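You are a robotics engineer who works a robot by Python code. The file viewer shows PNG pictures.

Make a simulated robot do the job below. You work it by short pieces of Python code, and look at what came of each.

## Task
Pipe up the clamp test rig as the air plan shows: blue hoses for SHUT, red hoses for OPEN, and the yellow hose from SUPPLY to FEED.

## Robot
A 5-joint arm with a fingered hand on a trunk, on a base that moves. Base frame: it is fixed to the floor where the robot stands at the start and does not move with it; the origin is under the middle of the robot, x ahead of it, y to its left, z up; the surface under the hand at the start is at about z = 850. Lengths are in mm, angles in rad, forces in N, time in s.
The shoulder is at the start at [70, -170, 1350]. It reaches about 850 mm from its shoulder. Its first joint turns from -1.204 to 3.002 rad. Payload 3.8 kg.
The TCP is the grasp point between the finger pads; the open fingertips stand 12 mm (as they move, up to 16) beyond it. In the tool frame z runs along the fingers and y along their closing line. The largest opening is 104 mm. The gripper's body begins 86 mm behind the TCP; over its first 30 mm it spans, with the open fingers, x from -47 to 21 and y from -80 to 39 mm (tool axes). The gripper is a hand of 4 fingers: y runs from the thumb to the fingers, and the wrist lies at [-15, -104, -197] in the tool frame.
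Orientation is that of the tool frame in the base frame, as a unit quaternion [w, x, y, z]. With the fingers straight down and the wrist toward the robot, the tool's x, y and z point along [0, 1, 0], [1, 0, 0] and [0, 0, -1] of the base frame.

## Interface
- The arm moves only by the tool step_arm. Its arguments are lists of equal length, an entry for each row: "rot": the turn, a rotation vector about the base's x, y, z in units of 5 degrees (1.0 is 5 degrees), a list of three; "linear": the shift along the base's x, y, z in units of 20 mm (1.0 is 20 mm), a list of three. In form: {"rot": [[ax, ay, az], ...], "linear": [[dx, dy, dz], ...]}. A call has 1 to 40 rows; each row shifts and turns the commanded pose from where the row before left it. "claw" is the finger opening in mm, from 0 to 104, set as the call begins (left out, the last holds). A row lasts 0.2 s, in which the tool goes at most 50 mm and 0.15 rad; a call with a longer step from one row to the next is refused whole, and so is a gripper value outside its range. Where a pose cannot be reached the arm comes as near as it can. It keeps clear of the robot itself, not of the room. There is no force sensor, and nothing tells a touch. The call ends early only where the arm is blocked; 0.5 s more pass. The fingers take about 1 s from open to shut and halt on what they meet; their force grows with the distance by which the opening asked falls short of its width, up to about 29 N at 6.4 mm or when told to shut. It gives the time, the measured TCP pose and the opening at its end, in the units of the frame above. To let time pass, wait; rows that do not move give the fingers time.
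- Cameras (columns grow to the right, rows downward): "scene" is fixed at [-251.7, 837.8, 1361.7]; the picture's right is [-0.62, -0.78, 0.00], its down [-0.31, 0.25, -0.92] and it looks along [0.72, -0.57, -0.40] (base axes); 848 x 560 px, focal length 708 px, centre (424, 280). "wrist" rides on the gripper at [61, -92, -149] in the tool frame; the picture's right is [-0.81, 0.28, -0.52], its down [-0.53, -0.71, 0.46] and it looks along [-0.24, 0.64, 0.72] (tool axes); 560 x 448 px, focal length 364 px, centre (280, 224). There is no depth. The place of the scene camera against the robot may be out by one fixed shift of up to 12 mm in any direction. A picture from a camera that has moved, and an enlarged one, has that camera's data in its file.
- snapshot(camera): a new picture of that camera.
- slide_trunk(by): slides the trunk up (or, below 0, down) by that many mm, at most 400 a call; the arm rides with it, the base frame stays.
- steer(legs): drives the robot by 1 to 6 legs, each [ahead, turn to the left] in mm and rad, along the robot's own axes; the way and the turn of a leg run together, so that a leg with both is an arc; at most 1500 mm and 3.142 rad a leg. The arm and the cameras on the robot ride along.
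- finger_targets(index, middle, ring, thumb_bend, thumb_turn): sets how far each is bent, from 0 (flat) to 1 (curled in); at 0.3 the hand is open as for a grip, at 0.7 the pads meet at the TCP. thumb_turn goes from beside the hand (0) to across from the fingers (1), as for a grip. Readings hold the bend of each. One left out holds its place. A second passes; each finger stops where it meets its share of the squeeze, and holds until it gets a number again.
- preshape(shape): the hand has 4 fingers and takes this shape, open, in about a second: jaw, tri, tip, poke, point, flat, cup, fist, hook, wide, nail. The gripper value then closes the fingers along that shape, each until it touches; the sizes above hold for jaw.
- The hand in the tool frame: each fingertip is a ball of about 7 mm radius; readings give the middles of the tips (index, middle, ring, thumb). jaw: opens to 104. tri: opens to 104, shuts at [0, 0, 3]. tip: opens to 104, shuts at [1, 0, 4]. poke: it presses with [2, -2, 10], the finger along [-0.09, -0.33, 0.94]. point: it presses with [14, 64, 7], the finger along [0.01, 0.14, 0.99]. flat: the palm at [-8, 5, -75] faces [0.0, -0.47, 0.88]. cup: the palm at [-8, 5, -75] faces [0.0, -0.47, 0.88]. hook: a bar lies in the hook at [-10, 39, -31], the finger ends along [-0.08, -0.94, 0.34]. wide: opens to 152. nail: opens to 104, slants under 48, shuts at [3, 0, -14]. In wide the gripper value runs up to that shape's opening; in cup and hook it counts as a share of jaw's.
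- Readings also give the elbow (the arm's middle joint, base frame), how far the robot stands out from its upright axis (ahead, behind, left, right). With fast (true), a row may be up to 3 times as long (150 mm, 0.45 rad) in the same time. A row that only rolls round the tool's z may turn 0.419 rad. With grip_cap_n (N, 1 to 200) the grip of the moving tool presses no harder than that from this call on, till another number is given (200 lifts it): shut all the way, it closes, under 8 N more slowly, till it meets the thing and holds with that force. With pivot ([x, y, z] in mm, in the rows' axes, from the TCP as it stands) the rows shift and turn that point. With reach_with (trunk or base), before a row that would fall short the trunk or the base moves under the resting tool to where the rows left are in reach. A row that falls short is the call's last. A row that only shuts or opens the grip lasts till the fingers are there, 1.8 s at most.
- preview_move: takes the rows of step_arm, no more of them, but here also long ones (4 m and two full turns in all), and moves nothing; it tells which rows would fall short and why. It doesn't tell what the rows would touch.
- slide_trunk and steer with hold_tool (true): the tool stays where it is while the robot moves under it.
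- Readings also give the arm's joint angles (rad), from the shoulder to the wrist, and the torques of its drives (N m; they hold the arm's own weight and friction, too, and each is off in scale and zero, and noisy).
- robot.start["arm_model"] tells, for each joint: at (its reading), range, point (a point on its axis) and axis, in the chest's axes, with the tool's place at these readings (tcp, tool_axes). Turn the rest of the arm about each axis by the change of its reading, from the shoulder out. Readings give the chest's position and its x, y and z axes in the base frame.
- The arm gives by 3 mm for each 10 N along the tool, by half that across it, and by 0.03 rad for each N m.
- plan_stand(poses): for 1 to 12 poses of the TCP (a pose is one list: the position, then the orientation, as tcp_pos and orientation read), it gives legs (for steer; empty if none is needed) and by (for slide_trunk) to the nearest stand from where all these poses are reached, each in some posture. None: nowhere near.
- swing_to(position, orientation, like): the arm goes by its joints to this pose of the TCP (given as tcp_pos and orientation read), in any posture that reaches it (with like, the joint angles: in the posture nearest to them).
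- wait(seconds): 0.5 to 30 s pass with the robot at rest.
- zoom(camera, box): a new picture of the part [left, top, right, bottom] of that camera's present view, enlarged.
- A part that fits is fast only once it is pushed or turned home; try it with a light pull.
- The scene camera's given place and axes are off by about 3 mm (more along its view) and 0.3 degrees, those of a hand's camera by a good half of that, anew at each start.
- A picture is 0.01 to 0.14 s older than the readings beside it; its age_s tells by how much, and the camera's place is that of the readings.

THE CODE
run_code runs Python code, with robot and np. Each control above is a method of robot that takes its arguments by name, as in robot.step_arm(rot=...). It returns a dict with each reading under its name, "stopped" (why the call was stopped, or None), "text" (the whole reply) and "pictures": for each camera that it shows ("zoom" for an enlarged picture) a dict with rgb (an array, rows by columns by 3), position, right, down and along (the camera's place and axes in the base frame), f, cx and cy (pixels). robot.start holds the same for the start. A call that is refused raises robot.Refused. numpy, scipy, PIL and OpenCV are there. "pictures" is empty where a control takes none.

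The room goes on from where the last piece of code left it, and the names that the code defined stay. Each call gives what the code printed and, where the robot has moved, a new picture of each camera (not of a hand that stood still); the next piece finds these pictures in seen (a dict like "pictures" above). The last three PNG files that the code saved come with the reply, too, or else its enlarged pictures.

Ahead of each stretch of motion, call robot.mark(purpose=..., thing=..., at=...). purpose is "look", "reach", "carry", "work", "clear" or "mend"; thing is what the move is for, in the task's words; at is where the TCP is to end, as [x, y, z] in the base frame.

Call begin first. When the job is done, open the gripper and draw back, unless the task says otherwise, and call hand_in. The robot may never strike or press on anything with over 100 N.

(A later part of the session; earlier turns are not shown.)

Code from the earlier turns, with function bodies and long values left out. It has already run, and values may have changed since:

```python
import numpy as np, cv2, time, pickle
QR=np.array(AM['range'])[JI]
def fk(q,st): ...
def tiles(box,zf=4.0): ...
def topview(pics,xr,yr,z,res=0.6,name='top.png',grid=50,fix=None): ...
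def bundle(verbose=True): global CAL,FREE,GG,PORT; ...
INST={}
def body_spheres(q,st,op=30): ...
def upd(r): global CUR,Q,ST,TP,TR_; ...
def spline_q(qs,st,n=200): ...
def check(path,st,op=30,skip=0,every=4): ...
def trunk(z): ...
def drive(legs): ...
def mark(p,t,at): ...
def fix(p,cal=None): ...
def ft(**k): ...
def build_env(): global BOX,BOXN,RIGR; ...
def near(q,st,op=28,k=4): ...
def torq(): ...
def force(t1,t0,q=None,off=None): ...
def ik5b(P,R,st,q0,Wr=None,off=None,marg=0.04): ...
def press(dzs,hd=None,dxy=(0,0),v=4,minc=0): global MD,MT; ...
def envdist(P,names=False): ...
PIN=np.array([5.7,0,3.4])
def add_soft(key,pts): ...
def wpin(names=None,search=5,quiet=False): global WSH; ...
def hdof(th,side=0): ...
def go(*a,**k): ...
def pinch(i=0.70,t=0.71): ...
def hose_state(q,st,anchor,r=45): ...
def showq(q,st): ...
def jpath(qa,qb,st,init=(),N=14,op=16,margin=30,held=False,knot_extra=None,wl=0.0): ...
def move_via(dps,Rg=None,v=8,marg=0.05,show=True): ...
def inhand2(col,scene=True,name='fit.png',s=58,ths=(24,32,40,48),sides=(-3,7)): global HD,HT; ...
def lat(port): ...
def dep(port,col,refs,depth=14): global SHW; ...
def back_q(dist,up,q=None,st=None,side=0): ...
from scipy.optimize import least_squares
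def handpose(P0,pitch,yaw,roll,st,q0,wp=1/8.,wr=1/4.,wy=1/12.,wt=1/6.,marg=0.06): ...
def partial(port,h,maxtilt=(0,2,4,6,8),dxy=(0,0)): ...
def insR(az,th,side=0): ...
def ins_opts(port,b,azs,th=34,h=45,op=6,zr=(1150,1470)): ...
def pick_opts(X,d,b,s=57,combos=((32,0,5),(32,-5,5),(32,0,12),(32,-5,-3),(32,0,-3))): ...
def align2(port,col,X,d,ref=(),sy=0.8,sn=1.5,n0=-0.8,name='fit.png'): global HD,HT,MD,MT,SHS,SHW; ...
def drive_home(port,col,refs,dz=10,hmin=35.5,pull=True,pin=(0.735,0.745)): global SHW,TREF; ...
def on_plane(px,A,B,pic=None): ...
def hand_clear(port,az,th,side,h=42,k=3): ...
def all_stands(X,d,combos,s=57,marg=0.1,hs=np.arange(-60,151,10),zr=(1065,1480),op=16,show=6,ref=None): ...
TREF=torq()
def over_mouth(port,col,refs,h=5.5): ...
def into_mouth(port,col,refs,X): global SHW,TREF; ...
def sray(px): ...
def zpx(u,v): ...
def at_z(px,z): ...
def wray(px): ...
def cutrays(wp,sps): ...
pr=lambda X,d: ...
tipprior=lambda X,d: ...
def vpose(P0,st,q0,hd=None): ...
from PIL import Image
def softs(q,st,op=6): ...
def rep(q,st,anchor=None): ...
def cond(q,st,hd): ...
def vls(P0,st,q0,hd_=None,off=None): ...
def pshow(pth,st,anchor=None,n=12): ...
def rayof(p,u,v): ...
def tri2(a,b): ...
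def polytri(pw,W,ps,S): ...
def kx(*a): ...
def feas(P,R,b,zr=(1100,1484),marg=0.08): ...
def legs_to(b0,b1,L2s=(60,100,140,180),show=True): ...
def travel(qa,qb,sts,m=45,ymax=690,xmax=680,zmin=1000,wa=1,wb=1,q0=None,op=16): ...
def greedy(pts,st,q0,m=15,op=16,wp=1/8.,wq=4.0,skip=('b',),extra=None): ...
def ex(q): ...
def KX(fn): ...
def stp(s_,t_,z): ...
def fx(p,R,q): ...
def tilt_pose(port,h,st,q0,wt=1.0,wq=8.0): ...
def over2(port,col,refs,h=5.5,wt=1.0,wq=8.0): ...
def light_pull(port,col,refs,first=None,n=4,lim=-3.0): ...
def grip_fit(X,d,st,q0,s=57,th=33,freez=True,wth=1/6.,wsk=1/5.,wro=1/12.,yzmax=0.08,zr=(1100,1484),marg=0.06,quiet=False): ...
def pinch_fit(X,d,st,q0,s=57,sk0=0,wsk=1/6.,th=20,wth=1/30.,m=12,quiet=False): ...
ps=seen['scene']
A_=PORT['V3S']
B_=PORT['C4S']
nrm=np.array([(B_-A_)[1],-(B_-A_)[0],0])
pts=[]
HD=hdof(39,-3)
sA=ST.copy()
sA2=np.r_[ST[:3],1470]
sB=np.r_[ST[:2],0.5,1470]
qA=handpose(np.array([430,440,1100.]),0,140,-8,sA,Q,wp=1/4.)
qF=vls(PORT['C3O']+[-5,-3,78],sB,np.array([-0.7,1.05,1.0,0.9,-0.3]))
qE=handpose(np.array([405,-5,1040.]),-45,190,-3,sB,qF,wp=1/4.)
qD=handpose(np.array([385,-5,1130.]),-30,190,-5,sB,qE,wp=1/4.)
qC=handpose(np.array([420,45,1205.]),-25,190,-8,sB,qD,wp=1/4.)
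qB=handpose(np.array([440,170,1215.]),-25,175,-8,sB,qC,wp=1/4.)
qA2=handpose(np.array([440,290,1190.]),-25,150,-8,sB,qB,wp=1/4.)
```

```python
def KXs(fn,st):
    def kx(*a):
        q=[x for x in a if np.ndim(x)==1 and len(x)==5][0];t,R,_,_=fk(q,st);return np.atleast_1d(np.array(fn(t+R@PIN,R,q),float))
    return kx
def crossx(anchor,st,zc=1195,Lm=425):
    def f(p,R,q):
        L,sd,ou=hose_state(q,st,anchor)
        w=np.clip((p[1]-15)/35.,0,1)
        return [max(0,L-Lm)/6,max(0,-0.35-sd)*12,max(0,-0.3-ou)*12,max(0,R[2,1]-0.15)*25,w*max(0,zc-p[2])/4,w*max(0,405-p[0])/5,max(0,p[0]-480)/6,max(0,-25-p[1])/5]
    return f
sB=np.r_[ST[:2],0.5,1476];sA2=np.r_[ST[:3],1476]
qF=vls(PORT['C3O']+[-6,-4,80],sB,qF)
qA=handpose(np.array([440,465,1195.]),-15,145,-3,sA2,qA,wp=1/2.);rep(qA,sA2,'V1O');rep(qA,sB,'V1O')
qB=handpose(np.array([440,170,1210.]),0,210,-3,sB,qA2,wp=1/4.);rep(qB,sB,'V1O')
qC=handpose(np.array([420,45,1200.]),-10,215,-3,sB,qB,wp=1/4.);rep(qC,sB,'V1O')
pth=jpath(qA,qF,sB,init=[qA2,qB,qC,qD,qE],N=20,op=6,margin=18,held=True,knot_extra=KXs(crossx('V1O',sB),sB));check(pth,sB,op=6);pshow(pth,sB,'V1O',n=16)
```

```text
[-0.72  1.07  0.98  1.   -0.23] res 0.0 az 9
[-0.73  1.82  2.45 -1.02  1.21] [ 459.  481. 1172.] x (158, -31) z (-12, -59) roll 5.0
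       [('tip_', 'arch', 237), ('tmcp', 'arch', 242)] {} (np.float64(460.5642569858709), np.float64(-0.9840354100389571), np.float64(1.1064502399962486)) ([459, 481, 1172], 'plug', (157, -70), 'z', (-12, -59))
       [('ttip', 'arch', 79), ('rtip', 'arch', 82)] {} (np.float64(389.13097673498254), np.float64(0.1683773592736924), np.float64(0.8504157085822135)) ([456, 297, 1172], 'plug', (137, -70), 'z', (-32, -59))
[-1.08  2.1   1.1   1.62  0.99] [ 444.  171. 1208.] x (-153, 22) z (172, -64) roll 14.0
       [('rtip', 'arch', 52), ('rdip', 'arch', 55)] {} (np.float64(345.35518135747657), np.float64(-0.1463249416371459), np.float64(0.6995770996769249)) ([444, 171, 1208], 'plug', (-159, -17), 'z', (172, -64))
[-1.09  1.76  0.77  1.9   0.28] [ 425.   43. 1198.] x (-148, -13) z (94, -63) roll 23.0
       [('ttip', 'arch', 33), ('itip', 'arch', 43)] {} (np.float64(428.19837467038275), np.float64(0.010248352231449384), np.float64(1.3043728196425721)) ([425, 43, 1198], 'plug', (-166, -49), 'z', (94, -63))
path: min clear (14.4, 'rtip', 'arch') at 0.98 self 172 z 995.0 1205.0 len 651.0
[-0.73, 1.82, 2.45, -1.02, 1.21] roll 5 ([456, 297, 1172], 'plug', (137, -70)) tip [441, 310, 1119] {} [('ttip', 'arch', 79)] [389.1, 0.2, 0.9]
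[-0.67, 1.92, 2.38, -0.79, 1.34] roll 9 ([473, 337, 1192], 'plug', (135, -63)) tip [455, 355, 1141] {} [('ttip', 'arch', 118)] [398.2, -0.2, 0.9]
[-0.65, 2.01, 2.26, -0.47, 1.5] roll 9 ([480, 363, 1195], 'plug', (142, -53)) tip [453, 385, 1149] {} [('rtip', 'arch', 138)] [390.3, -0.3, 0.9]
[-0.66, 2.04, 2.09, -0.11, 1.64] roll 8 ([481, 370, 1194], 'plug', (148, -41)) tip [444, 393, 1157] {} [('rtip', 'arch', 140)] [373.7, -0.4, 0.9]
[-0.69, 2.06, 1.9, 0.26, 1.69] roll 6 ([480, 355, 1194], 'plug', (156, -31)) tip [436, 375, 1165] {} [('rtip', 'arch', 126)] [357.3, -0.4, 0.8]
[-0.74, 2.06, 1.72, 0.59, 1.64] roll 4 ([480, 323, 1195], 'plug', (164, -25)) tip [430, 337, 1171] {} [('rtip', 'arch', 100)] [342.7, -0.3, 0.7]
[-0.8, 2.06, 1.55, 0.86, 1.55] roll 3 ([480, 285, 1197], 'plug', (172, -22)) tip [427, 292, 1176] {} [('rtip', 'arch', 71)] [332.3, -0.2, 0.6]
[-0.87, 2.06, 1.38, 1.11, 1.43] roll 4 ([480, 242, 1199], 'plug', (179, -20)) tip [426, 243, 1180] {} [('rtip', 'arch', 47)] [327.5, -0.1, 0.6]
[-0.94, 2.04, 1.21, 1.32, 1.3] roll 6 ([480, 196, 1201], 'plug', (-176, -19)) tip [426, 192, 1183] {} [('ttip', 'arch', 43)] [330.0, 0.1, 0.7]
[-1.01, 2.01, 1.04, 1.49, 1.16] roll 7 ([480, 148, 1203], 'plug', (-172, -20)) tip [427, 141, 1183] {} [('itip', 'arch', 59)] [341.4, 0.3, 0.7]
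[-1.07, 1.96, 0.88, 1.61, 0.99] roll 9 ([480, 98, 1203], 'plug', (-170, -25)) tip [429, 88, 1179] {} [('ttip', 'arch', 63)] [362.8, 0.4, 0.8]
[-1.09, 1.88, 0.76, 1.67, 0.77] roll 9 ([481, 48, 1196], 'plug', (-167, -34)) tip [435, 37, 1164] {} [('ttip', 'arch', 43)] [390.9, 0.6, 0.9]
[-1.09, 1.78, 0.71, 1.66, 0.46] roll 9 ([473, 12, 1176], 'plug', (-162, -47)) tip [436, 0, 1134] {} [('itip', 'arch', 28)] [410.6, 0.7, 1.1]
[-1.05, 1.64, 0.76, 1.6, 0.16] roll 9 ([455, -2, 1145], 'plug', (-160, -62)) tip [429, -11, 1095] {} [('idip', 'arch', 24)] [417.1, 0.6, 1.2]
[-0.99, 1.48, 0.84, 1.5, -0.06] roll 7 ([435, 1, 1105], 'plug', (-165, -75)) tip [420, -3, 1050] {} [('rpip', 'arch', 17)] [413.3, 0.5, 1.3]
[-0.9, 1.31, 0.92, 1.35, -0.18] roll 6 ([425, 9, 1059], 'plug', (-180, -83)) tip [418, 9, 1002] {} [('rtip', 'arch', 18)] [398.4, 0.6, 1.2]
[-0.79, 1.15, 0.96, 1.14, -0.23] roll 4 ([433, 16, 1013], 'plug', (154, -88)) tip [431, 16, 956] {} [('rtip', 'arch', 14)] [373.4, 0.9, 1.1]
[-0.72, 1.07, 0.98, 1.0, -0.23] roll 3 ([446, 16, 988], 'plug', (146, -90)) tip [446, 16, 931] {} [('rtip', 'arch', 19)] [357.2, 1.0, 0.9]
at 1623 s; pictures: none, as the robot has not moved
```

```python
def turn_pose(sa,sb,anchor,P0,q0,zc=1200):
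    def res(q):
        o=[]
        for s in (sa,sb):
            L,sd,ou=hose_state(q,s,anchor);o+=[max(0,L-390)/6,max(0,-0.45-sd)*12,max(0,-0.2-ou)*12]
        t,R,_,_=fk(q,sa);p=t+R@PIN
        for s in (sb,(sa+sb)/2):
            P,r=body_spheres(q,s,6);o.append(max(0,35-(envdist(P)-r).min())/5)
        tip=p+57*R@HD
        return np.r_[o,(p-P0)/[15,15,4],max(0,R[2,1]-0.08)*25,max(0,1180-tip[2])/4,(q-q0)*0.5]
    q=least_squares(res,q0,bounds=(QR[:,0]+.07,QR[:,1]-.07)).x;print(q.round(2),'roll',fk(q,sa)[1][2,1].round(2));rep(q,sa,anchor);rep(q,sb,anchor);return q
qT=turn_pose(sA2,sB,'V1O',np.array([490,440,1205.]),np.array([-0.85,2.05,1.45,0.9,1.9]))
pth2=jpath(qT,qF,sB,init=list(pth[110:190:20]),N=18,op=6,margin=18,held=True,knot_extra=KXs(crossx('V1O',sB),sB));check(pth2,sB,op=6);pshow(pth2,sB,'V1O',n=10)
def liftx(p,R,q):
    L,sd,ou=hose_state(q,ST,'V1O');return [max(0,L-410)/6,max(0,-0.45-sd)*12,max(0,R[2,1]-0.08)*25,max(0,p[1]-500)/6]
q0_=ik5b(fk(Q,ST)[0]+fk(Q,ST)[1]@PIN+[4,-3,30],fk(Q,ST)[1],ST,Q,None,PIN,0.05)[0]
p1=jpath(q0_,qT,ST,op=6,margin=25,held=True,knot_extra=KX(liftx));pth1=spline_q([Q,q0_]+list(p1[30::28])+[p1[-1]],ST);check(pth1,ST,op=6);pshow(pth1,ST,'V1O',n=7)
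```

```text
[-0.92  2.01  1.34  1.09  2.46] roll -0.42
       [('flange', 'arch', 190), ('wr1', 'arch', 197)] {} (np.float64(363.4994130859706), np.float64(-0.45148740045295416), np.float64(0.5535581214032892)) ([489, 440, 1205], 'plug', (153, 11), 'z', (175, -36))
       [('rdip', 'arch', 35), ('rpip', 'arch', 36)] {} (np.float64(308.18253183671413), np.float64(0.5631877620469286), np.float64(0.17055447901592066)) ([470, 248, 1205], 'plug', (133, 11), 'z', (155, -36))
path: min clear (15.1, 'rtip', 'arch') at 0.96 self 225 z 995.0 1210.0 len 455.0
[-0.92, 2.01, 1.34, 1.09, 2.46] roll -25 ([470, 248, 1205], 'plug', (133, 11)) tip [432, 289, 1216] {} [('rdip', 'arch', 35)] [308.2, 0.6, 0.2]
[-0.95, 1.99, 1.2, 1.24, 2.17] roll -16 ([473, 203, 1207], 'plug', (146, 7)) tip [426, 235, 1214] {} [('rdip', 'arch', 39)] [315.6, 0.6, 0.3]
[-0.98, 1.96, 1.07, 1.38, 1.87] roll -8 ([476, 159, 1209], 'plug', (157, 1)) tip [423, 181, 1210] {} [('itip', 'arch', 57)] [331.9, 0.7, 0.4]
[-1.0, 1.92, 0.93, 1.5, 1.57] roll 0 ([478, 113, 1210], 'plug', (166, -8)) tip [423, 127, 1202] {} [('ttip', 'arch', 77)] [355.1, 0.7, 0.6]
[-1.02, 1.87, 0.82, 1.58, 1.25] roll 6 ([480, 69, 1206], 'plug', (174, -19)) tip [426, 74, 1187] {} [('ttip', 'arch', 52)] [382.1, 0.8, 0.7]
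[-1.03, 1.79, 0.74, 1.6, 0.9] roll 9 ([480, 28, 1190], 'plug', (-179, -34)) tip [432, 27, 1159] {} [('itip', 'arch', 38)] [403.7, 0.9, 0.8]
[-1.03, 1.7, 0.75, 1.54, 0.56] roll 9 ([472, 2, 1157], 'plug', (-172, -48)) tip [434, -4, 1114] {} [('idip', 'arch', 24)] [408.1, 0.9, 0.9]
[-1.02, 1.57, 0.81, 1.48, 0.25] roll 9 ([448, -7, 1117], 'plug', (-169, -60)) tip [420, -12, 1068] {} [('rpip', 'arch', 20)] [405.1, 0.8, 1.1]
[-0.97, 1.41, 0.89, 1.39, 0.01] roll 9 ([422, 0, 1074], 'plug', (-174, -72)) tip [405, -2, 1020] {} [('rtip', 'arch', 17)] [400.4, 0.7, 1.2]
[-0.86, 1.22, 0.96, 1.21, -0.15] roll 6 ([420, 12, 1028], 'plug', (171, -83)) tip [413, 13, 971] {} [('rtip', 'arch', 23)] [383.9, 0.8, 1.1]
[-0.72, 1.07, 0.98, 1.0, -0.23] roll 3 ([446, 16, 988], 'plug', (-127, -90)) tip [446, 16, 931] {} [('rtip', 'arch', 19)] [357.2, 1.0, 0.9]
path: min clear (10.7, 'rtip', 'table') at 0.0 self 139 z 871.0 1105.0 len 263.0
[-0.52, 0.57, 1.98, -0.73, 1.34] roll 2 ([410, 478, 870], 'plug', (100, -15)) tip [401, 532, 855] {} [('rtip', 'table', 11)] [371.0, 0.8, -0.8]
[-0.6, 0.78, 2.08, -0.72, 1.54] roll 4 ([424, 467, 913], 'plug', (101, -13)) tip [413, 521, 900] {} [('rtip', 'table', 52)] [337.9, 0.8, -0.6]
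[-0.71, 1.07, 2.07, -0.47, 1.79] roll 4 ([432, 469, 948], 'plug', (110, -8)) tip [413, 522, 941] {} [('fa', 'arch', 36)] [322.7, 0.5, -0.6]
[-0.79, 1.36, 1.99, -0.22, 2.05] roll -1 ([443, 471, 972], 'plug', (119, -4)) tip [416, 520, 968] {} [('fa', 'arch', 24)] [313.5, 0.2, -0.6]
[-0.83, 1.55, 1.84, 0.09, 2.32] roll -10 ([455, 469, 992], 'plug', (123, 3)) tip [424, 516, 995] {} [('fa', 'arch', 26)] [304.2, -0.1, -0.6]
[-0.86, 1.66, 1.66, 0.44, 2.53] roll -19 ([468, 457, 1019], 'plug', (124, 12)) tip [437, 503, 1031] {} [('wrist', 'arch', 25)] [288.9, -0.3, -0.6]
[-0.88, 1.78, 1.49, 0.79, 2.6] roll -25 ([480, 441, 1058], 'plug', (132, 16)) tip [443, 482, 1073] {} [('wrist', 'arch', 48)] [277.4, -0.4, -0.4]
[-0.91, 1.99, 1.35, 1.06, 2.48] roll -25 ([489, 439, 1102], 'plug', (151, 12)) tip [440, 466, 1114] {} [('fa', 'arch', 128)] [296.3, -0.6, 0.1]
[-0.92, 2.01, 1.34, 1.09, 2.46] roll -25 ([489, 440, 1107], 'plug', (153, 11)) tip [440, 466, 1118] {} [('fa', 'arch', 137)] [300.7, -0.7, 0.1]
at 1623 s; pictures: none, as the robot has not moved
```

```python
mark('carry','red hose plug to CLAMP 3 OPEN',PORT['C3O']+[0,0,78])
print(pinch(.725,.735));trunk(1476)
pth1=jpath(Q,qT,ST,op=6,margin=35,held=True,knot_extra=KX(liftx));c=check(pth1,ST,op=6);pshow(pth1,ST,'V1O',n=5)
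if c[0]>20 and CUR['opening']>2.5: go(pth1,v=14,w=0.10,acc=4,v1=3,quiet=True);print(CUR['opening'])
```

```text
{'index': 0.725, 'thumb_bend': 0.735, 'thumb_turn': 0.965} t 1624.3 fingers op 3.3 bend [0.69, 0.87, 0.77, 0.69, 0.99] [[6.3, 8.4, 3.8], [-8.8, -15.1, -31.1], [-26.3, -5.8, -11.7], [4.8, -9.2, 2.1]] 
   pinch op 3.3 apart 17.7
True
t 1626.5 stopped None tcp [411.7, 471.1, 967.6] op 3.3 st [-65.1, 398.9, 0.85, 1473.0] q [-0.53, 0.58, 1.98, -0.73, 1.34] model-meas [-0.3, 0.9, 1.3] 0.15
path: min clear (34.6, 'wrist', 'arch') at 0.46 self 140 z 969.0 1200.0 len 251.0
[-0.53, 0.58, 1.98, -0.73, 1.34] roll 2 ([411, 479, 968], 'plug', (100, -15)) tip [401, 533, 953] {} [('rtip', 'table', 109)] [345.4, 0.8, -0.3]
[-0.63, 0.83, 1.93, -0.35, 1.66] roll 5 ([433, 473, 1007], 'plug', (105, -2)) tip [418, 528, 1005] {} [('wrist', 'arch', 68)] [322.8, 0.6, -0.4]
[-0.7, 1.13, 1.82, 0.02, 1.91] roll 4 ([452, 467, 1052], 'plug', (118, 5)) tip [426, 517, 1057] {} [('wrist', 'arch', 35)] [310.8, 0.2, -0.4]
[-0.76, 1.43, 1.68, 0.38, 2.14] roll -2 ([468, 457, 1099], 'plug', (131, 9)) tip [431, 499, 1108] {} [('wrist', 'arch', 46)] [311.7, -0.2, -0.2]
[-0.83, 1.72, 1.52, 0.74, 2.33] roll -12 ([480, 445, 1150], 'plug', (142, 11)) tip [435, 479, 1161] {} [('wrist', 'arch', 107)] [327.5, -0.4, 0.1]
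[-0.92, 2.01, 1.34, 1.09, 2.46] roll -25 ([489, 441, 1202], 'plug', (153, 11)) tip [439, 466, 1213] {} [('flange', 'arch', 188)] [361.6, -0.5, 0.5]
3.3
at 1631 s; pictures: scene, wrist
```

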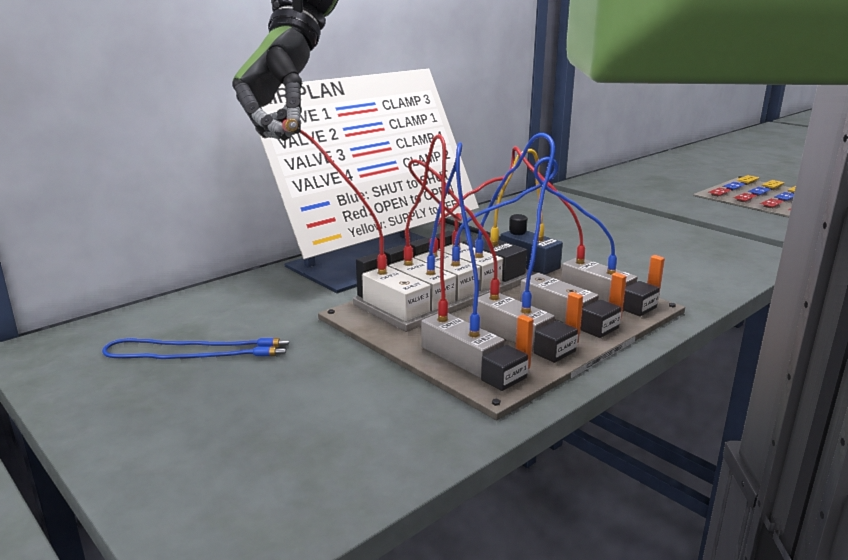

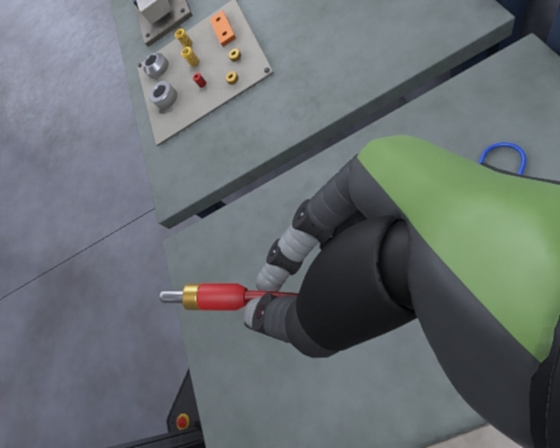

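```python
drive([[0,0.5-ST[2]]]);print(ST,CUR['opening'],showq(Q,ST))
```

```text
t 1633.0 stopped None tcp [473.4, 245.1, 1201.1] op 3.3 st [-65.3, 398.4, 0.5, 1474.6] q [-0.92, 2.01, 1.34, 1.08, 2.46] model-meas [-0.3, -1.5, 0.5] 0.18
[ -65.3  398.4    0.5 1474.6] 3.3 ([469, 249, 1204], 'plug', (133, 11), 'z', (154, -36))
at 1633 s; pictures: scene, wrist
```

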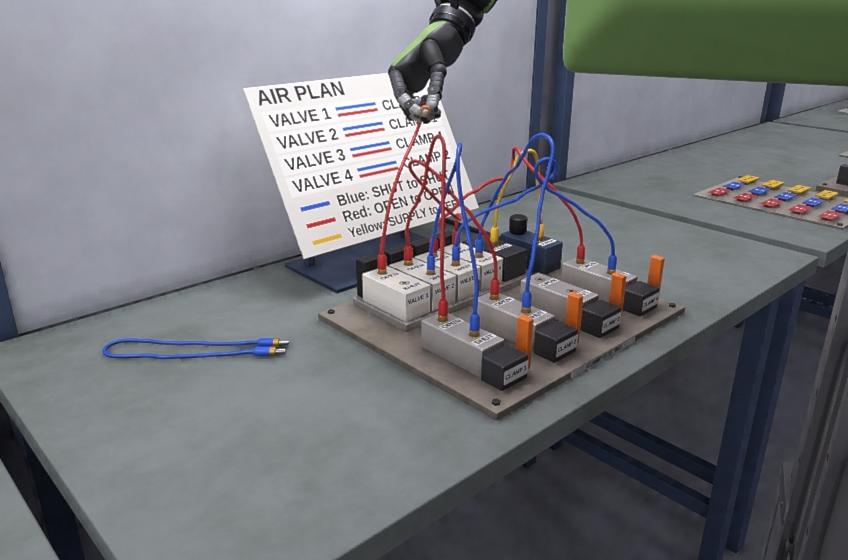

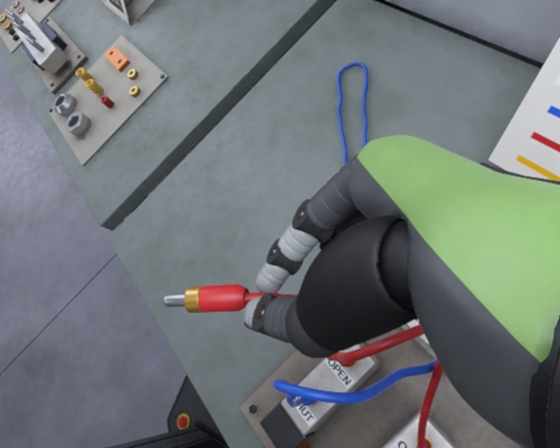

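```python
sB=ST.copy();qF=vls(PORT['C3O']+[-8,-4,80],sB,qF)
f0=crossx('V1O',sB,zc=1200,Lm=430)
def f1(p,R,q): return f0(p,R,q)+[(p[1]<40)*max(0,p[0]-(415+abs(p[2]-1045)*0.38))/3]
pth2=jpath(Q,qF,sB,init=list(pth2[20:190:20]),N=18,op=6,margin=24,held=True,knot_extra=KXs(f1,sB));c=check(pth2,sB,op=6);pshow(pth2,sB,'V1O',n=10)
ys=np.array([(fk(q,sB)[0]+fk(q,sB)[1]@PIN)[1] for q in pth2]);i1=int(np.argmax(ys<25))
if c[0]>10: go(pth2[:i1+1],v=12,w=0.09,acc=4,v1=3,quiet=True);print(i1,CUR['opening'],showq(Q,ST))
```

```text
[-0.73  1.08  0.98  1.01 -0.24] res 0.0 az 9
path: min clear (17.9, 'rtip', 'arch') at 0.98 self 226 z 995.0 1210.0 len 478.0
[-0.92, 2.01, 1.34, 1.08, 2.46] roll -25 ([469, 249, 1204], 'plug', (133, 11)) tip [431, 290, 1215] {} [('rdip', 'arch', 34)] [307.1, 0.6, 0.2]
[-0.95, 1.98, 1.2, 1.24, 2.17] roll -17 ([472, 203, 1206], 'plug', (145, 7)) tip [426, 235, 1214] {} [('rdip', 'arch', 38)] [315.2, 0.6, 0.3]
[-0.98, 1.95, 1.06, 1.39, 1.89] roll -8 ([475, 156, 1209], 'plug', (156, 1)) tip [423, 179, 1210] {} [('itip', 'arch', 58)] [332.8, 0.7, 0.4]
[-1.0, 1.91, 0.92, 1.51, 1.59] roll -1 ([476, 108, 1210], 'plug', (165, -7)) tip [422, 123, 1203] {} [('ttip', 'arch', 73)] [358.1, 0.8, 0.5]
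[-1.02, 1.84, 0.79, 1.6, 1.29] roll 5 ([475, 60, 1206], 'plug', (171, -18)) tip [422, 68, 1188] {} [('ttip', 'arch', 48)] [388.0, 0.9, 0.7]
[-1.03, 1.75, 0.71, 1.61, 0.98] roll 9 ([468, 14, 1185], 'plug', (176, -30)) tip [419, 17, 1157] {} [('itip', 'arch', 34)] [412.0, 1.0, 0.8]
[-1.04, 1.65, 0.71, 1.55, 0.67] roll 9 ([455, -19, 1150], 'plug', (-180, -44)) tip [414, -19, 1111] {} [('idip', 'arch', 36)] [421.7, 1.1, 0.9]
[-1.03, 1.54, 0.78, 1.47, 0.34] roll 9 ([436, -26, 1109], 'plug', (-174, -57)) tip [405, -29, 1061] {} [('itip', 'arch', 32)] [416.1, 1.0, 1.0]
[-0.98, 1.4, 0.88, 1.37, 0.08] roll 9 ([414, -13, 1067], 'plug', (-176, -69)) tip [394, -14, 1013] {} [('rtip', 'arch', 23)] [406.5, 0.9, 1.2]
[-0.88, 1.22, 0.96, 1.21, -0.12] roll 7 ([412, 10, 1023], 'plug', (170, -81)) tip [403, 12, 967] {} [('rtip', 'arch', 27)] [386.7, 0.8, 1.1]
[-0.73, 1.08, 0.98, 1.01, -0.24] roll 3 ([444, 16, 988], 'plug', (22, -90)) tip [444, 16, 931] {} [('rtip', 'arch', 19)] [358.4, 1.0, 0.9]
Traceback (most recent call last):
  File "code898", line 6, in <module>
    if c[0]>10: go(pth2[:i1+1],v=12,w=0.09,acc=4,v1=3,quiet=True);print(i1,CUR['opening'],showq(Q,ST))
                ~~^^^^^^^^^^^^^^^^^^^^^^^^^^^^^^^^^^^^^^^^^^^^^^^
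  File "code398", line 18, in go
    def go(*a,**k): guard();return _go0(*a,**k)
                    ~~~~~^^
  File "code398", line 16, in guard
    raise RuntimeError('globals overwritten, restored: '+str(bad))
RuntimeError: globals overwritten, restored: ['ys']
at 1633 s; pictures: none, as the robot has not moved
```

```python
print(i1,showq(pth2[i1],ST))
go(pth2[:i1+1],v=12,w=0.09,acc=4,v1=3,quiet=True);print(CUR['opening'],showq(Q,ST))
z=robot.zoom(camera='scene',box=[360,80,660,300]);Image.fromarray(z['pictures']['zoom']['rgb']).save('z1.png')
```

```text
95 ([471, 24, 1192], 'plug', (175, -27), 'z', (142, -76))
3.3 ([471, 23, 1192], 'plug', (175, -27), 'z', (142, -76))
at 1638 s; pictures: scene, wrist, z1.png
```

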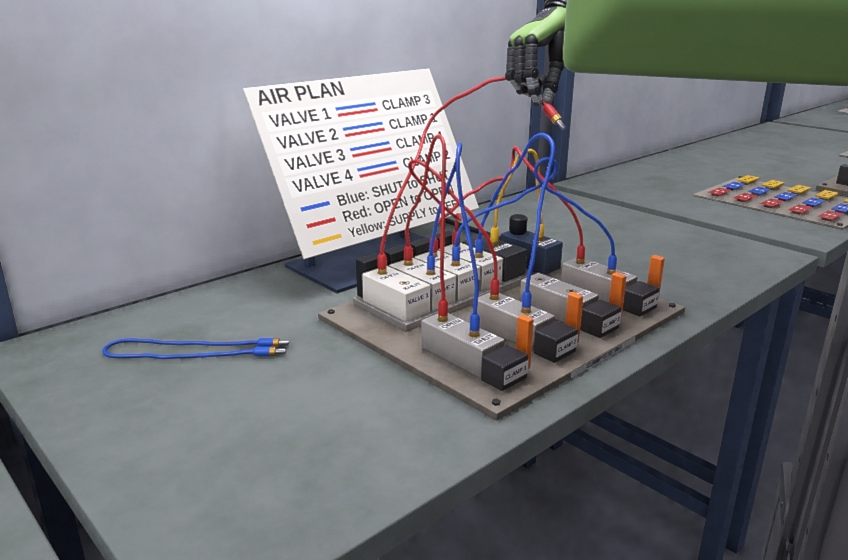

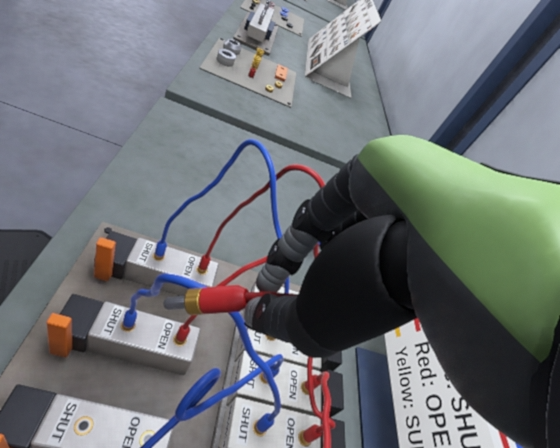

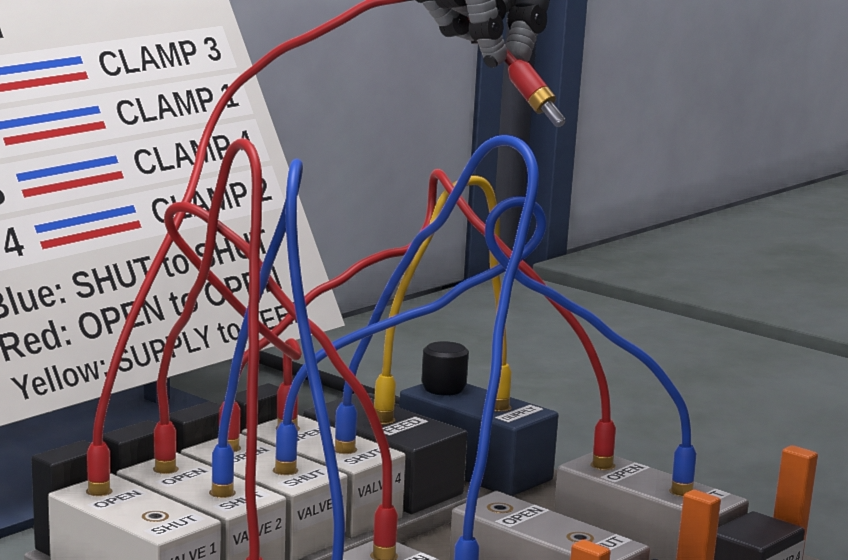

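```python
pw=seen['wrist'];ps=seen['scene']
def rs(u,v): o,dd=rayof(ps,u,v);return o+[-8.7,-10.4,0],dd
def polytri2(W,S):
    S=np.array(S,float);u=np.linspace(0,len(S)-1,300);SS=np.c_[np.interp(u,range(len(S)),S[:,0]),np.interp(u,range(len(S)),S[:,1])];out=[]
    for w in W:
        r=[tri2(rayof(pw,*w),rs(*s)) for s in SS];i=int(np.argmin([x[1] for x in r]));out.append(r[i][0]);print(w,r[i][0].round(),round(r[i][1],1),SS[i].round())
    return out
print(tri2(rayof(pw,213,372),rs(545,152)),tri2(rayof(pw,183,413),rs(542,175)))
_=polytri2([(150,443),(165,430)],[(545,177),(555,186),(580,200),(600,222)])
_=polytri2([(230,388),(260,370)],[(540,175),(520,188),(500,197),(478,206),(462,222)])
_=polytri2([(135,298),(158,281),(190,281),(235,312),(255,355),(276,395)],[(527,290),(535,210),(547,160),(546,138),(536,131),(522,142),(505,175),(487,210),(481,235)])
```

```text
(array([ 469.58,   10.99, 1111.11]), np.float64(1.0135647375404797)) (array([ 470.01,    2.06, 1070.76]), np.float64(17.279211973905525))
(150, 443) [ 451.  -20. 1047.] 0.1 [565. 192.]
(165, 430) [ 457.  -11. 1053.] 0.0 [559. 188.]
(230, 388) [ 493.   27. 1057.] 0.1 [525. 185.]
(260, 370) [ 519.   58. 1036.] 0.0 [499. 198.]
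(135, 298) [385. 123. 967.] 0.3 [529. 273.]
(158, 281) [ 409.   88. 1066.] 0.1 [538. 198.]
(190, 281) [ 435.   50. 1138.] 0.1 [546. 142.]
(235, 312) [ 487.  120. 1013.] 0.0 [484. 224.]
(255, 355) [ 519.   87. 1004.] 0.0 [485. 220.]
(276, 395) [ 548.   57. 1003.] 0.0 [486. 213.]
at 1638 s; pictures: none, as the robot has not moved
```

```python
zz_=np.array([(fk(q,sB)[0]+fk(q,sB)[1]@PIN)[2] for q in pth2]);i2=int(np.argmax(zz_<1045))
go(pth2[i1:i2+1],v=9,w=0.07,acc=4,v1=3,quiet=True);print(CUR['opening'],showq(Q,ST),CUR['fingertips'])
z=robot.zoom(camera='scene',box=[360,100,660,320]);Image.fromarray(z['pictures']['zoom']['rgb']).save('z1.png')
```

```text
3.3 ([408, -1, 1045], 'plug', (179, -75), 'z', (29, -53)) [[6.3, 8.4, 3.8], [-8.8, -15.1, -31.1], [-26.2, -5.9, -12.0], [4.8, -9.2, 2.1]]
at 1643 s; pictures: scene, wrist, z1.png
```

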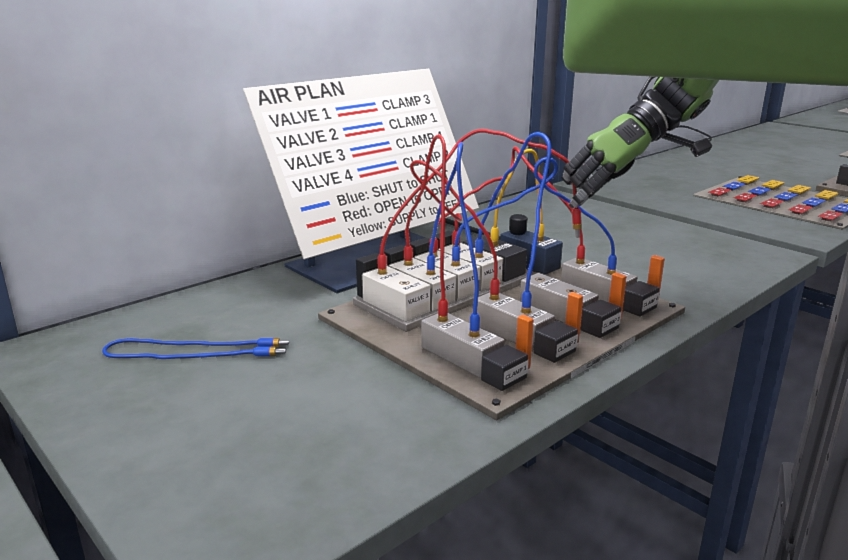

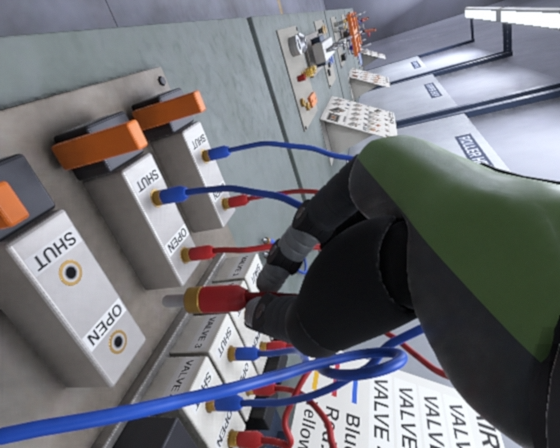

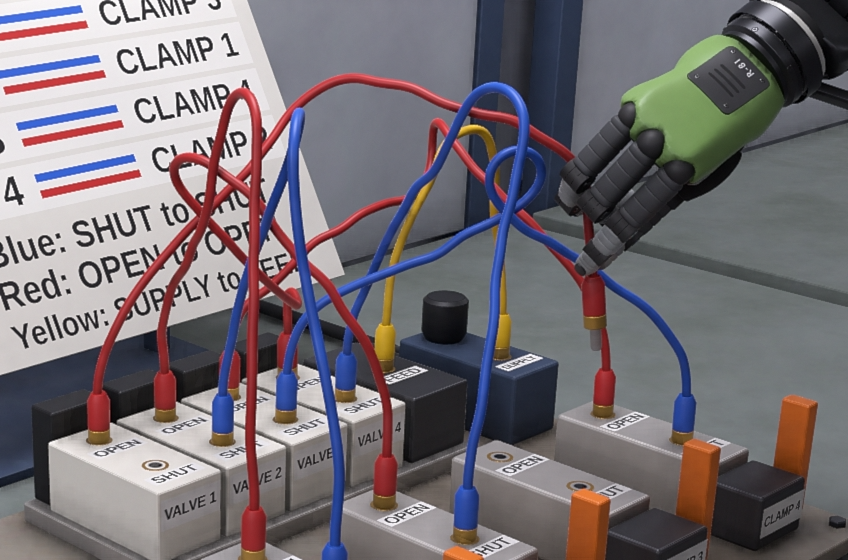

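```python
go(pth2[i2:],v=7,w=0.06,acc=4,v1=3,quiet=True);print(CUR['opening'],showq(Q,ST),CUR['fingertips'])
refs=['C3S','V1S'];SHW=wpin(['C3O','C3S'])
r=inhand2('red',scene=True,s=57,ths=(30,38,46),sides=(-12,-4,4))
z=robot.zoom(camera='scene',box=[360,100,660,320]);Image.fromarray(z['pictures']['zoom']['rgb']).save('z1.png')
```

```text
3.3 ([443, 16, 988], 'plug', (-81, -90), 'z', (9, -39)) [[6.3, 8.4, 3.8], [-8.8, -15.1, -31.1], [-26.2, -5.9, -12.0], [4.8, -9.2, 2.1]]
wpin ['C3O', 'C3S'] [0.6 0.3 1.3] res 0.07
t 1645.8 n [63, 26] tip [451.3, 10.1, 930.5] yaw/pitch -39 -81.7 | theta 44.8 side -8.8 op 3.3 s/y/deep {'i': [59.3, 8.5, -0.9], 'm': [90.6, -20.3, -14.8], 'r': [90.9, -10.8, 10.9], 't': [58.9, -9.3, -0.9]}
at 1646 s; pictures: scene, wrist, fit.png, z1.png
```

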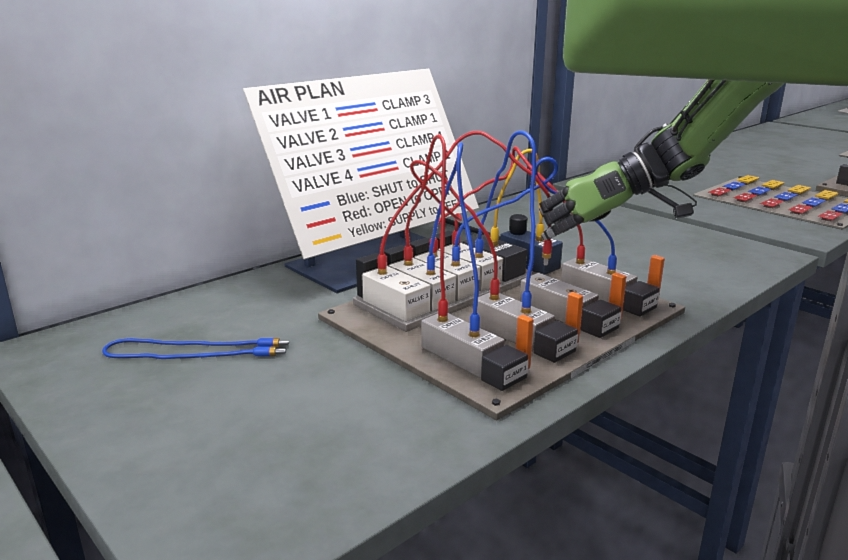

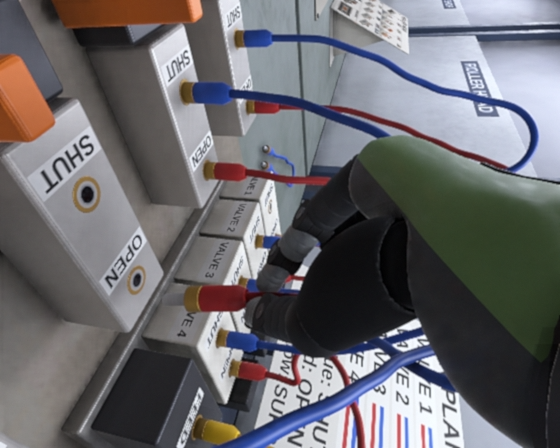

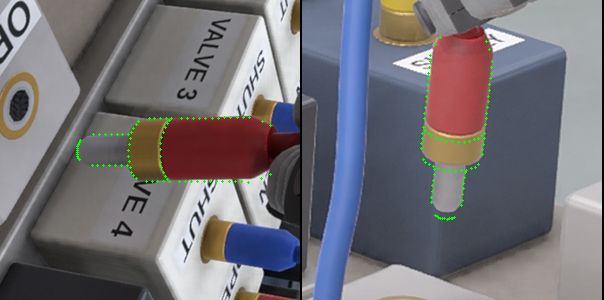

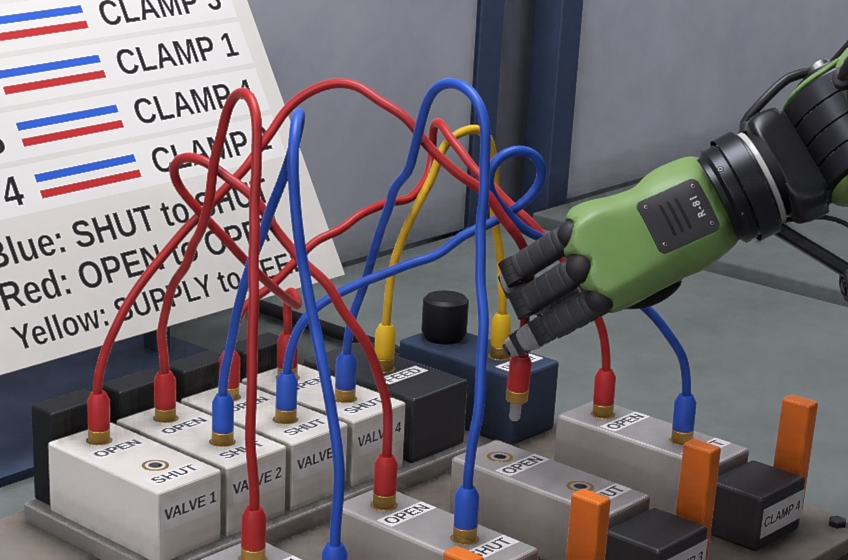

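```python
X,d=align2('C3O','red',r[0],r[1],ref=['C3S'])
for dz in (0,-15,-30):
    q=tilt_pose('C3O',5.5,ST+[0,0,0,dz],Q,wt=1.0,wq=8)
```

```text
theta 44.4 side -9.0 {'i': [59.2, 8.5, 0.8], 'm': [90.3, -20.2, 15.2], 'r': [90.8, -10.9, -10.6], 't': [58.7, -9.2, 1.0]} op 3.3
   n [59, 63] tip-port [-0.61, -10.5, 23.59] tilt [6.0, -5.4] parallax 75.0 prior [-0.4  1.1]
1474 [-0.67  1.02  0.97  0.93 -0.07] az 5 tilt [ 0.3 -0.1] cond 93 {}
1460 [-0.7   1.07  0.97  0.98 -0.07] az 9 tilt [ 0.2 -0.1] cond 98 {}
1444 [-0.72  1.11  0.97  1.04 -0.06] az 13 tilt [ 0.2 -0.1] cond 104 {}
at 1646 s; pictures: fit.png
```

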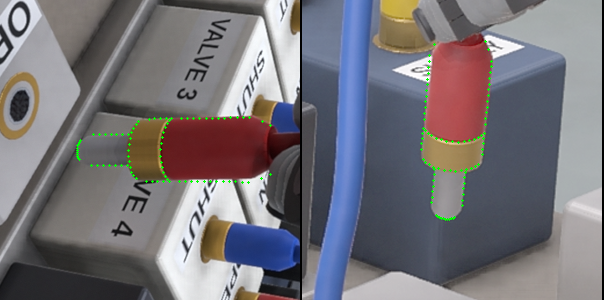

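```python
refs=['C3S']
r=over2('C3O','red',refs,wt=0.6)
e=r[0]-PORT['C3O']
if np.linalg.norm(e[:2])<3 and abs(r[1][2])>0.99:
    ok=into_mouth('C3O','red',refs,r[0]);print(ok)
```

```text
1474 [-0.67  1.02  0.97  0.93 -0.08] az 5 tilt [ 0.7 -0.3] cond 93 {}
  theta 45.7 side -9.1 {'i': [56.9, 7.2, -0.4], 'm': [88.3, -21.7, 13.1], 'r': [88.2, -12.3, -12.7], 't': [56.4, -10.5, -0.3]} op 3.3
   n [57, 67] tip-port [1.03, 0.66, 6.32] tilt [2.1, -0.2] parallax 69.0 prior [-2.1  0.3]
t 1648.5 az 3 op 3.3 clear 26
wpin ['C3S'] [ 1.1 -0.2  0.9] res 0.01
seat n [48, 55] tip-port [0.1, -0.2, -3.1] top leans [-2.3, 0.3]
  theta 46.0 side -9.1 {'i': [56.5, 8.7, -0.5], 'm': [87.9, -20.2, 12.9], 'r': [87.7, -10.8, -12.9], 't': [55.9, -9.1, -0.4]} op 3.3
  out/left/up  mid [-1.7, -0.0, 53.0] index [-0.3, 8.7, 53.3] thumb [-3.1, -8.8, 52.8] az 3 op 3.3 [('tmcp', 'arch', 32.5), ('rmcp', 'arch', 33.9)]
True
at 1649 s; pictures: scene, wrist, fit.png
```

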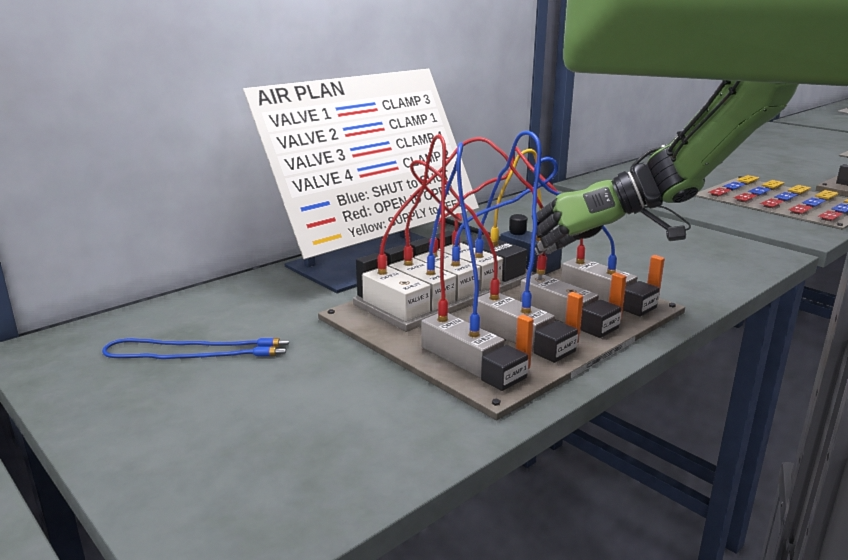

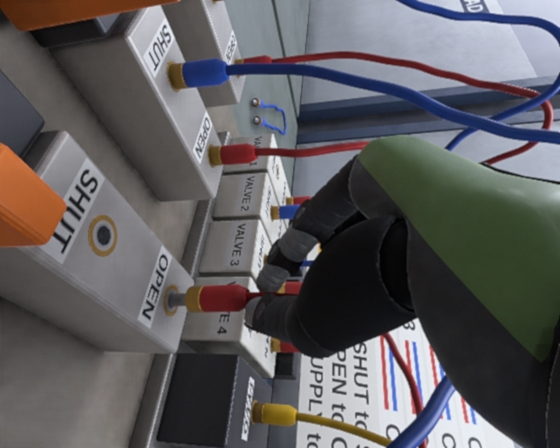

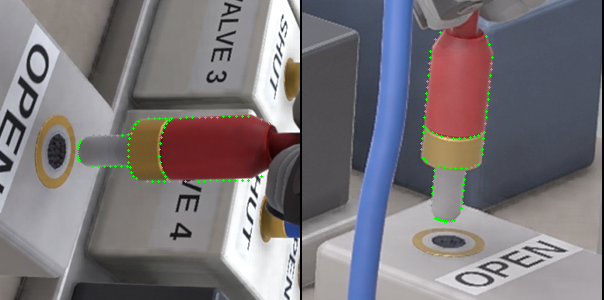

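```python
press([-1,-2],dxy=lat('C3O')*0.9,minc=-40)
drive_home('C3O','red',refs,dz=9,hmin=35.5,pull=False)
F=force(torq(),TREF)[0];dd=dep('C3O','red',refs,15)
if dd>14 and F[2]>12: light_pull('C3O','red',refs)
```

```text
t 1649.2 tcp [451.6, 21.8, 965.3] op 3.3 torq [-2.58 12.57 -0.21  0.34  0.13] F [0.3 0.2 2. ]
{'index': 0.735, 'thumb_bend': 0.745, 'thumb_turn': 0.965} t 1650.0 fingers op 3.2 bend [0.69, 0.87, 0.77, 0.69, 0.99] [[5.6, 10.3, 4.0], [-9.3, -15.3, -32.4], [-24.9, -6.1, -12.7], [4.8, -9.2, 2.1]] 
   pinch op 3.2 apart 19.6
t 1651.4 stopped None tcp [452.2, 21.4, 957.0] op 3.0 st [-66.7, 398.9, 0.5, 1465.9] q [-0.64, 0.98, 0.96, 0.89, -0.09] model-meas [-1.6, -0.3, -0.4] 0.06
wpin ['C3S'] [0.8 0.1 1. ] res 0.02
>>> F [-0.5 -1.3  7.2] offs [ 0.4  3.1 43.8]
t 1652.3 tcp [451.8, 19.3, 956.9] op 3.0 torq [-4.44 11.09 -0.27 -0.28  0.34] F [ 0.4 -0.7  7.7]
wpin ['C3S'] [ 0.6 -0.7  0. ] res 0.01
>>> F [ 0.4 -0.7  7.7] offs [-0.4  1.2 42.5] op 3.0
t 1653.2 stopped None tcp [451.7, 17.6, 952.9] op 2.8 st [-67.4, 400.0, 0.5, 1461.9] q [-0.63, 0.98, 0.94, 0.9, -0.09] model-meas [-0.7, 1.2, -0.2] 0.11
wpin ['C3S'] [ 1.  -0.8  0.4] res 0.02
>>> F [-0.6 -1.1  7.4] offs [ 0.4 -0.1 39.9] op 2.8
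t 1654.1 stopped None tcp [450.8, 16.3, 950.0] op 2.7 st [-67.3, 398.1, 0.5, 1459.7] q [-0.63, 0.98, 0.94, 0.9, -0.09] model-meas [-0.4, 0.9, -0.2] 0.21
wpin ['C3S'] [ 1.1 -0.1  1.2] res 0.02
>>> F [ 0.5 -2.  14.3] offs [-1.   0.3 37.1] op 2.7
t 1654.8 stopped None tcp [452.1, 18.6, 950.0] op 2.7 st [-69.3, 400.8, 0.5, 1453.2] q [-0.63, 0.99, 0.94, 0.9, -0.08] model-meas [-2.6, 0.1, -4.2] 0.18
wpin ['C3S'] [ 1.7 -0.7  1.1] res 0.02
>>> F [ 0.3 -3.8 23.9] offs [ 1.  2. 37.] op 2.7
wpin ['C3S'] [ 1.7 -0.7  1.1] res 0.02
seat n [20, 35] tip-port [0.2, 0.2, -15.0] top leans [-0.1, 1.3]
  theta 43.6 side -10.2 {'i': [52.0, 9.4, -0.7], 'm': [82.3, -23.9, 14.3], 'r': [82.8, -14.9, -11.9], 't': [52.1, -7.8, -0.5]} op 2.7
>>> DEPTH 15.0
  out/left/up  mid [1.0, 2.0, 37.0] index [2.3, 10.5, 36.8] thumb [-0.4, -6.5, 37.2] az 2 op 2.7 [('ttip', 'C3', 21.6), ('itip', 'C3', 25.0)]
wpin ['C3S'] [ 1.7 -0.7  1.1] res 0.02
seat n [20, 35] tip-port [0.2, 0.2, -15.0] top leans [-0.1, 1.3]
  theta 43.6 side -10.2 {'i': [52.0, 9.4, -0.7], 'm': [82.3, -23.9, 14.3], 'r': [82.8, -14.9, -11.9], 't': [52.1, -7.8, -0.5]} op 2.7
t 1655.8 stopped None tcp [449.7, 17.7, 956.4] op 2.7 st [-65.3, 397.2, 0.501, 1468.3] q [-0.64, 0.98, 0.95, 0.88, -0.08] model-meas [1.4, -1.7, -0.4] 0.16
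>>> PULL [ 1.  -0.6 -6.4] op 2.7
wpin ['C3S'] [0.8 0.5 1.6] res 0.02
seat n [25, 37] tip-port [0.5, -0.2, -14.7] top leans [-1.2, 1.1]
  theta 45.2 side -9.7 {'i': [58.6, 9.7, 1.7], 'm': [89.6, -22.8, 15.4], 'r': [89.3, -14.3, -10.4], 't': [57.7, -7.5, 1.6]} op 2.7
>>> DEPTH 14.7
at 1656 s; pictures: scene, wrist, 3712_zoom.png, 3713_zoom.png, 3714_zoom.png
```

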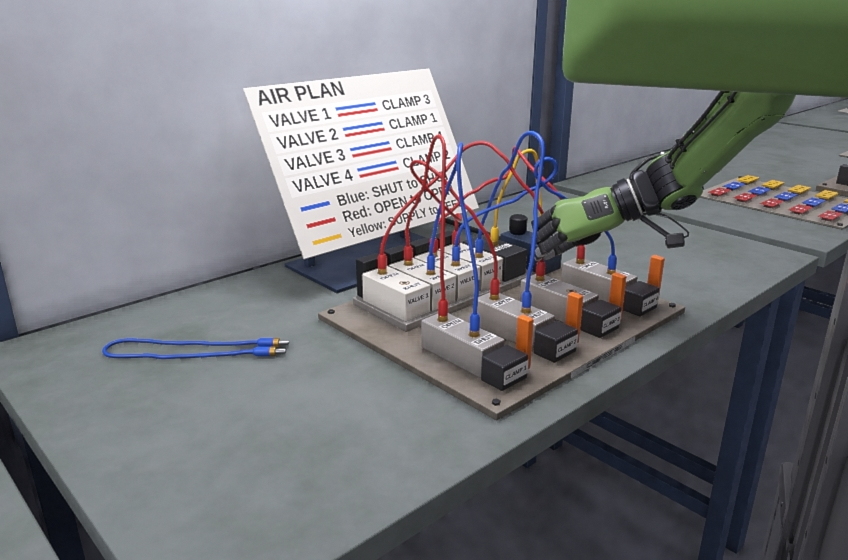

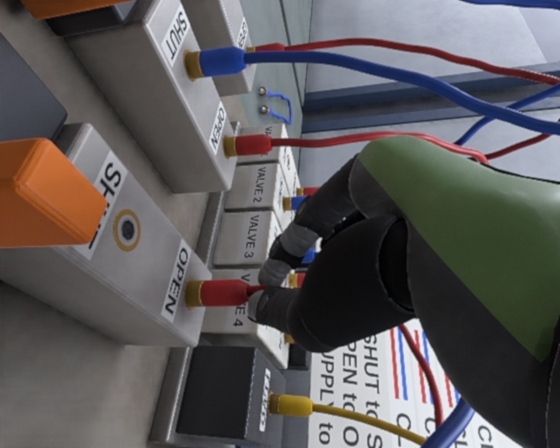

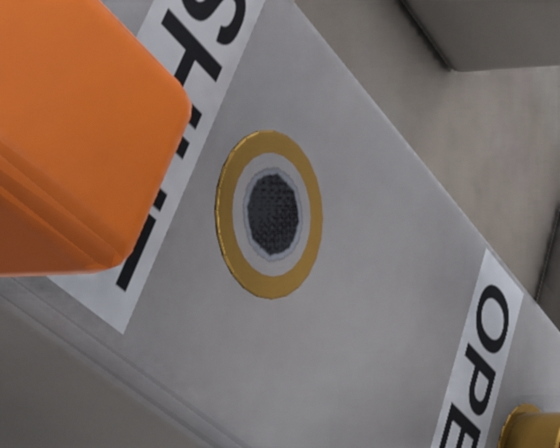

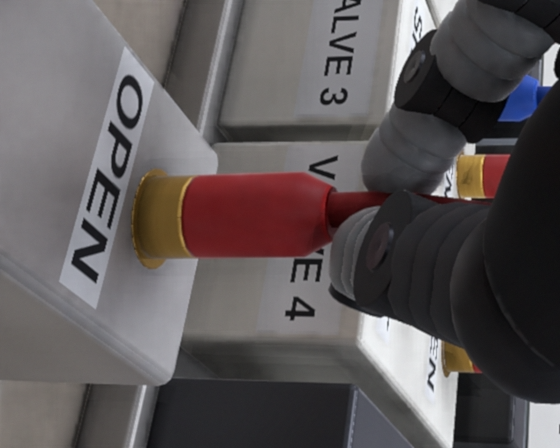

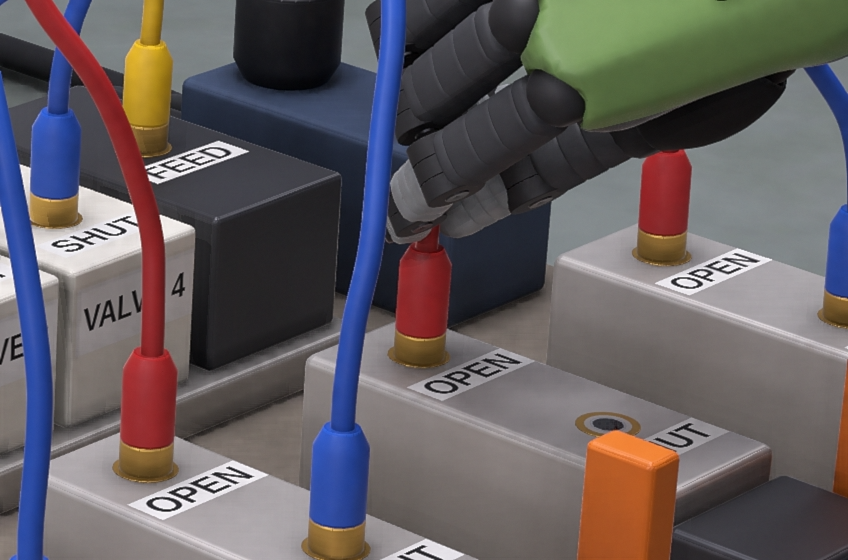

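```python
INST['C3O']='red';build_env()
mark('clear','red hose plug in CLAMP 3 OPEN',PORT['C3O']+[-75,-10,85])
qs=back_q(70,35,side=-8)
for q in qs: print(q.round(2),showq(q,ST),[(n[0],n[1],round(n[2])) for n in near(q,ST,16,12) if n[1] not in('arch','plugC3O')][:2],softs(q,ST,16))
ft(index=.635,thumb_bend=.65,ring=.48)
if np.abs(qs[-1]-Q).max()<0.7: go(spline_q(qs,ST),v=11,w=0.06,acc=4,v1=3,quiet=True)
topview(tiles([80,300,330,400],4.0),(500,800),(360,660),855,0.4,'top.png',grid=20,fix=fix)
z=robot.zoom(camera='scene',box=[360,100,660,320]);Image.fromarray(z['pictures']['zoom']['rgb']).save('z1.png')
```

```text
[-0.64  0.98  0.95  0.88 -0.08] ([450, 17, 950], 'plug', (-44, -88), 'z', (1, -43)) [] {}
[-0.69  1.    0.92  1.02 -0.07] ([427, 14, 961], 'plug', (93, -89), 'z', (8, -44)) [] {}
[-0.73  1.01  0.88  1.16 -0.07] ([404, 11, 973], 'plug', (101, -86), 'z', (15, -44)) [('tip_', 'lever3', 43), ('tmcp', 'lever3', 44)] {}
[-0.75  1.02  0.83  1.3  -0.07] ([380, 8, 985], 'plug', (99, -83), 'z', (21, -43)) [('tip_', 'lever3', 36), ('ttip', 'lever3', 38)] {}
{'index': 0.635, 'thumb_bend': 0.65, 'ring': 0.48} t 1657.0 fingers op 16.2 bend [0.64, 0.86, 0.48, 0.65, 0.99] [[6.4, 15.6, 3.2], [-9.8, -13.7, -30.0], [-26.6, 35.9, 0.6], [4.8, -15.4, 2.7]]
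at 1659 s; pictures: scene, wrist, top.png, z1.png
```

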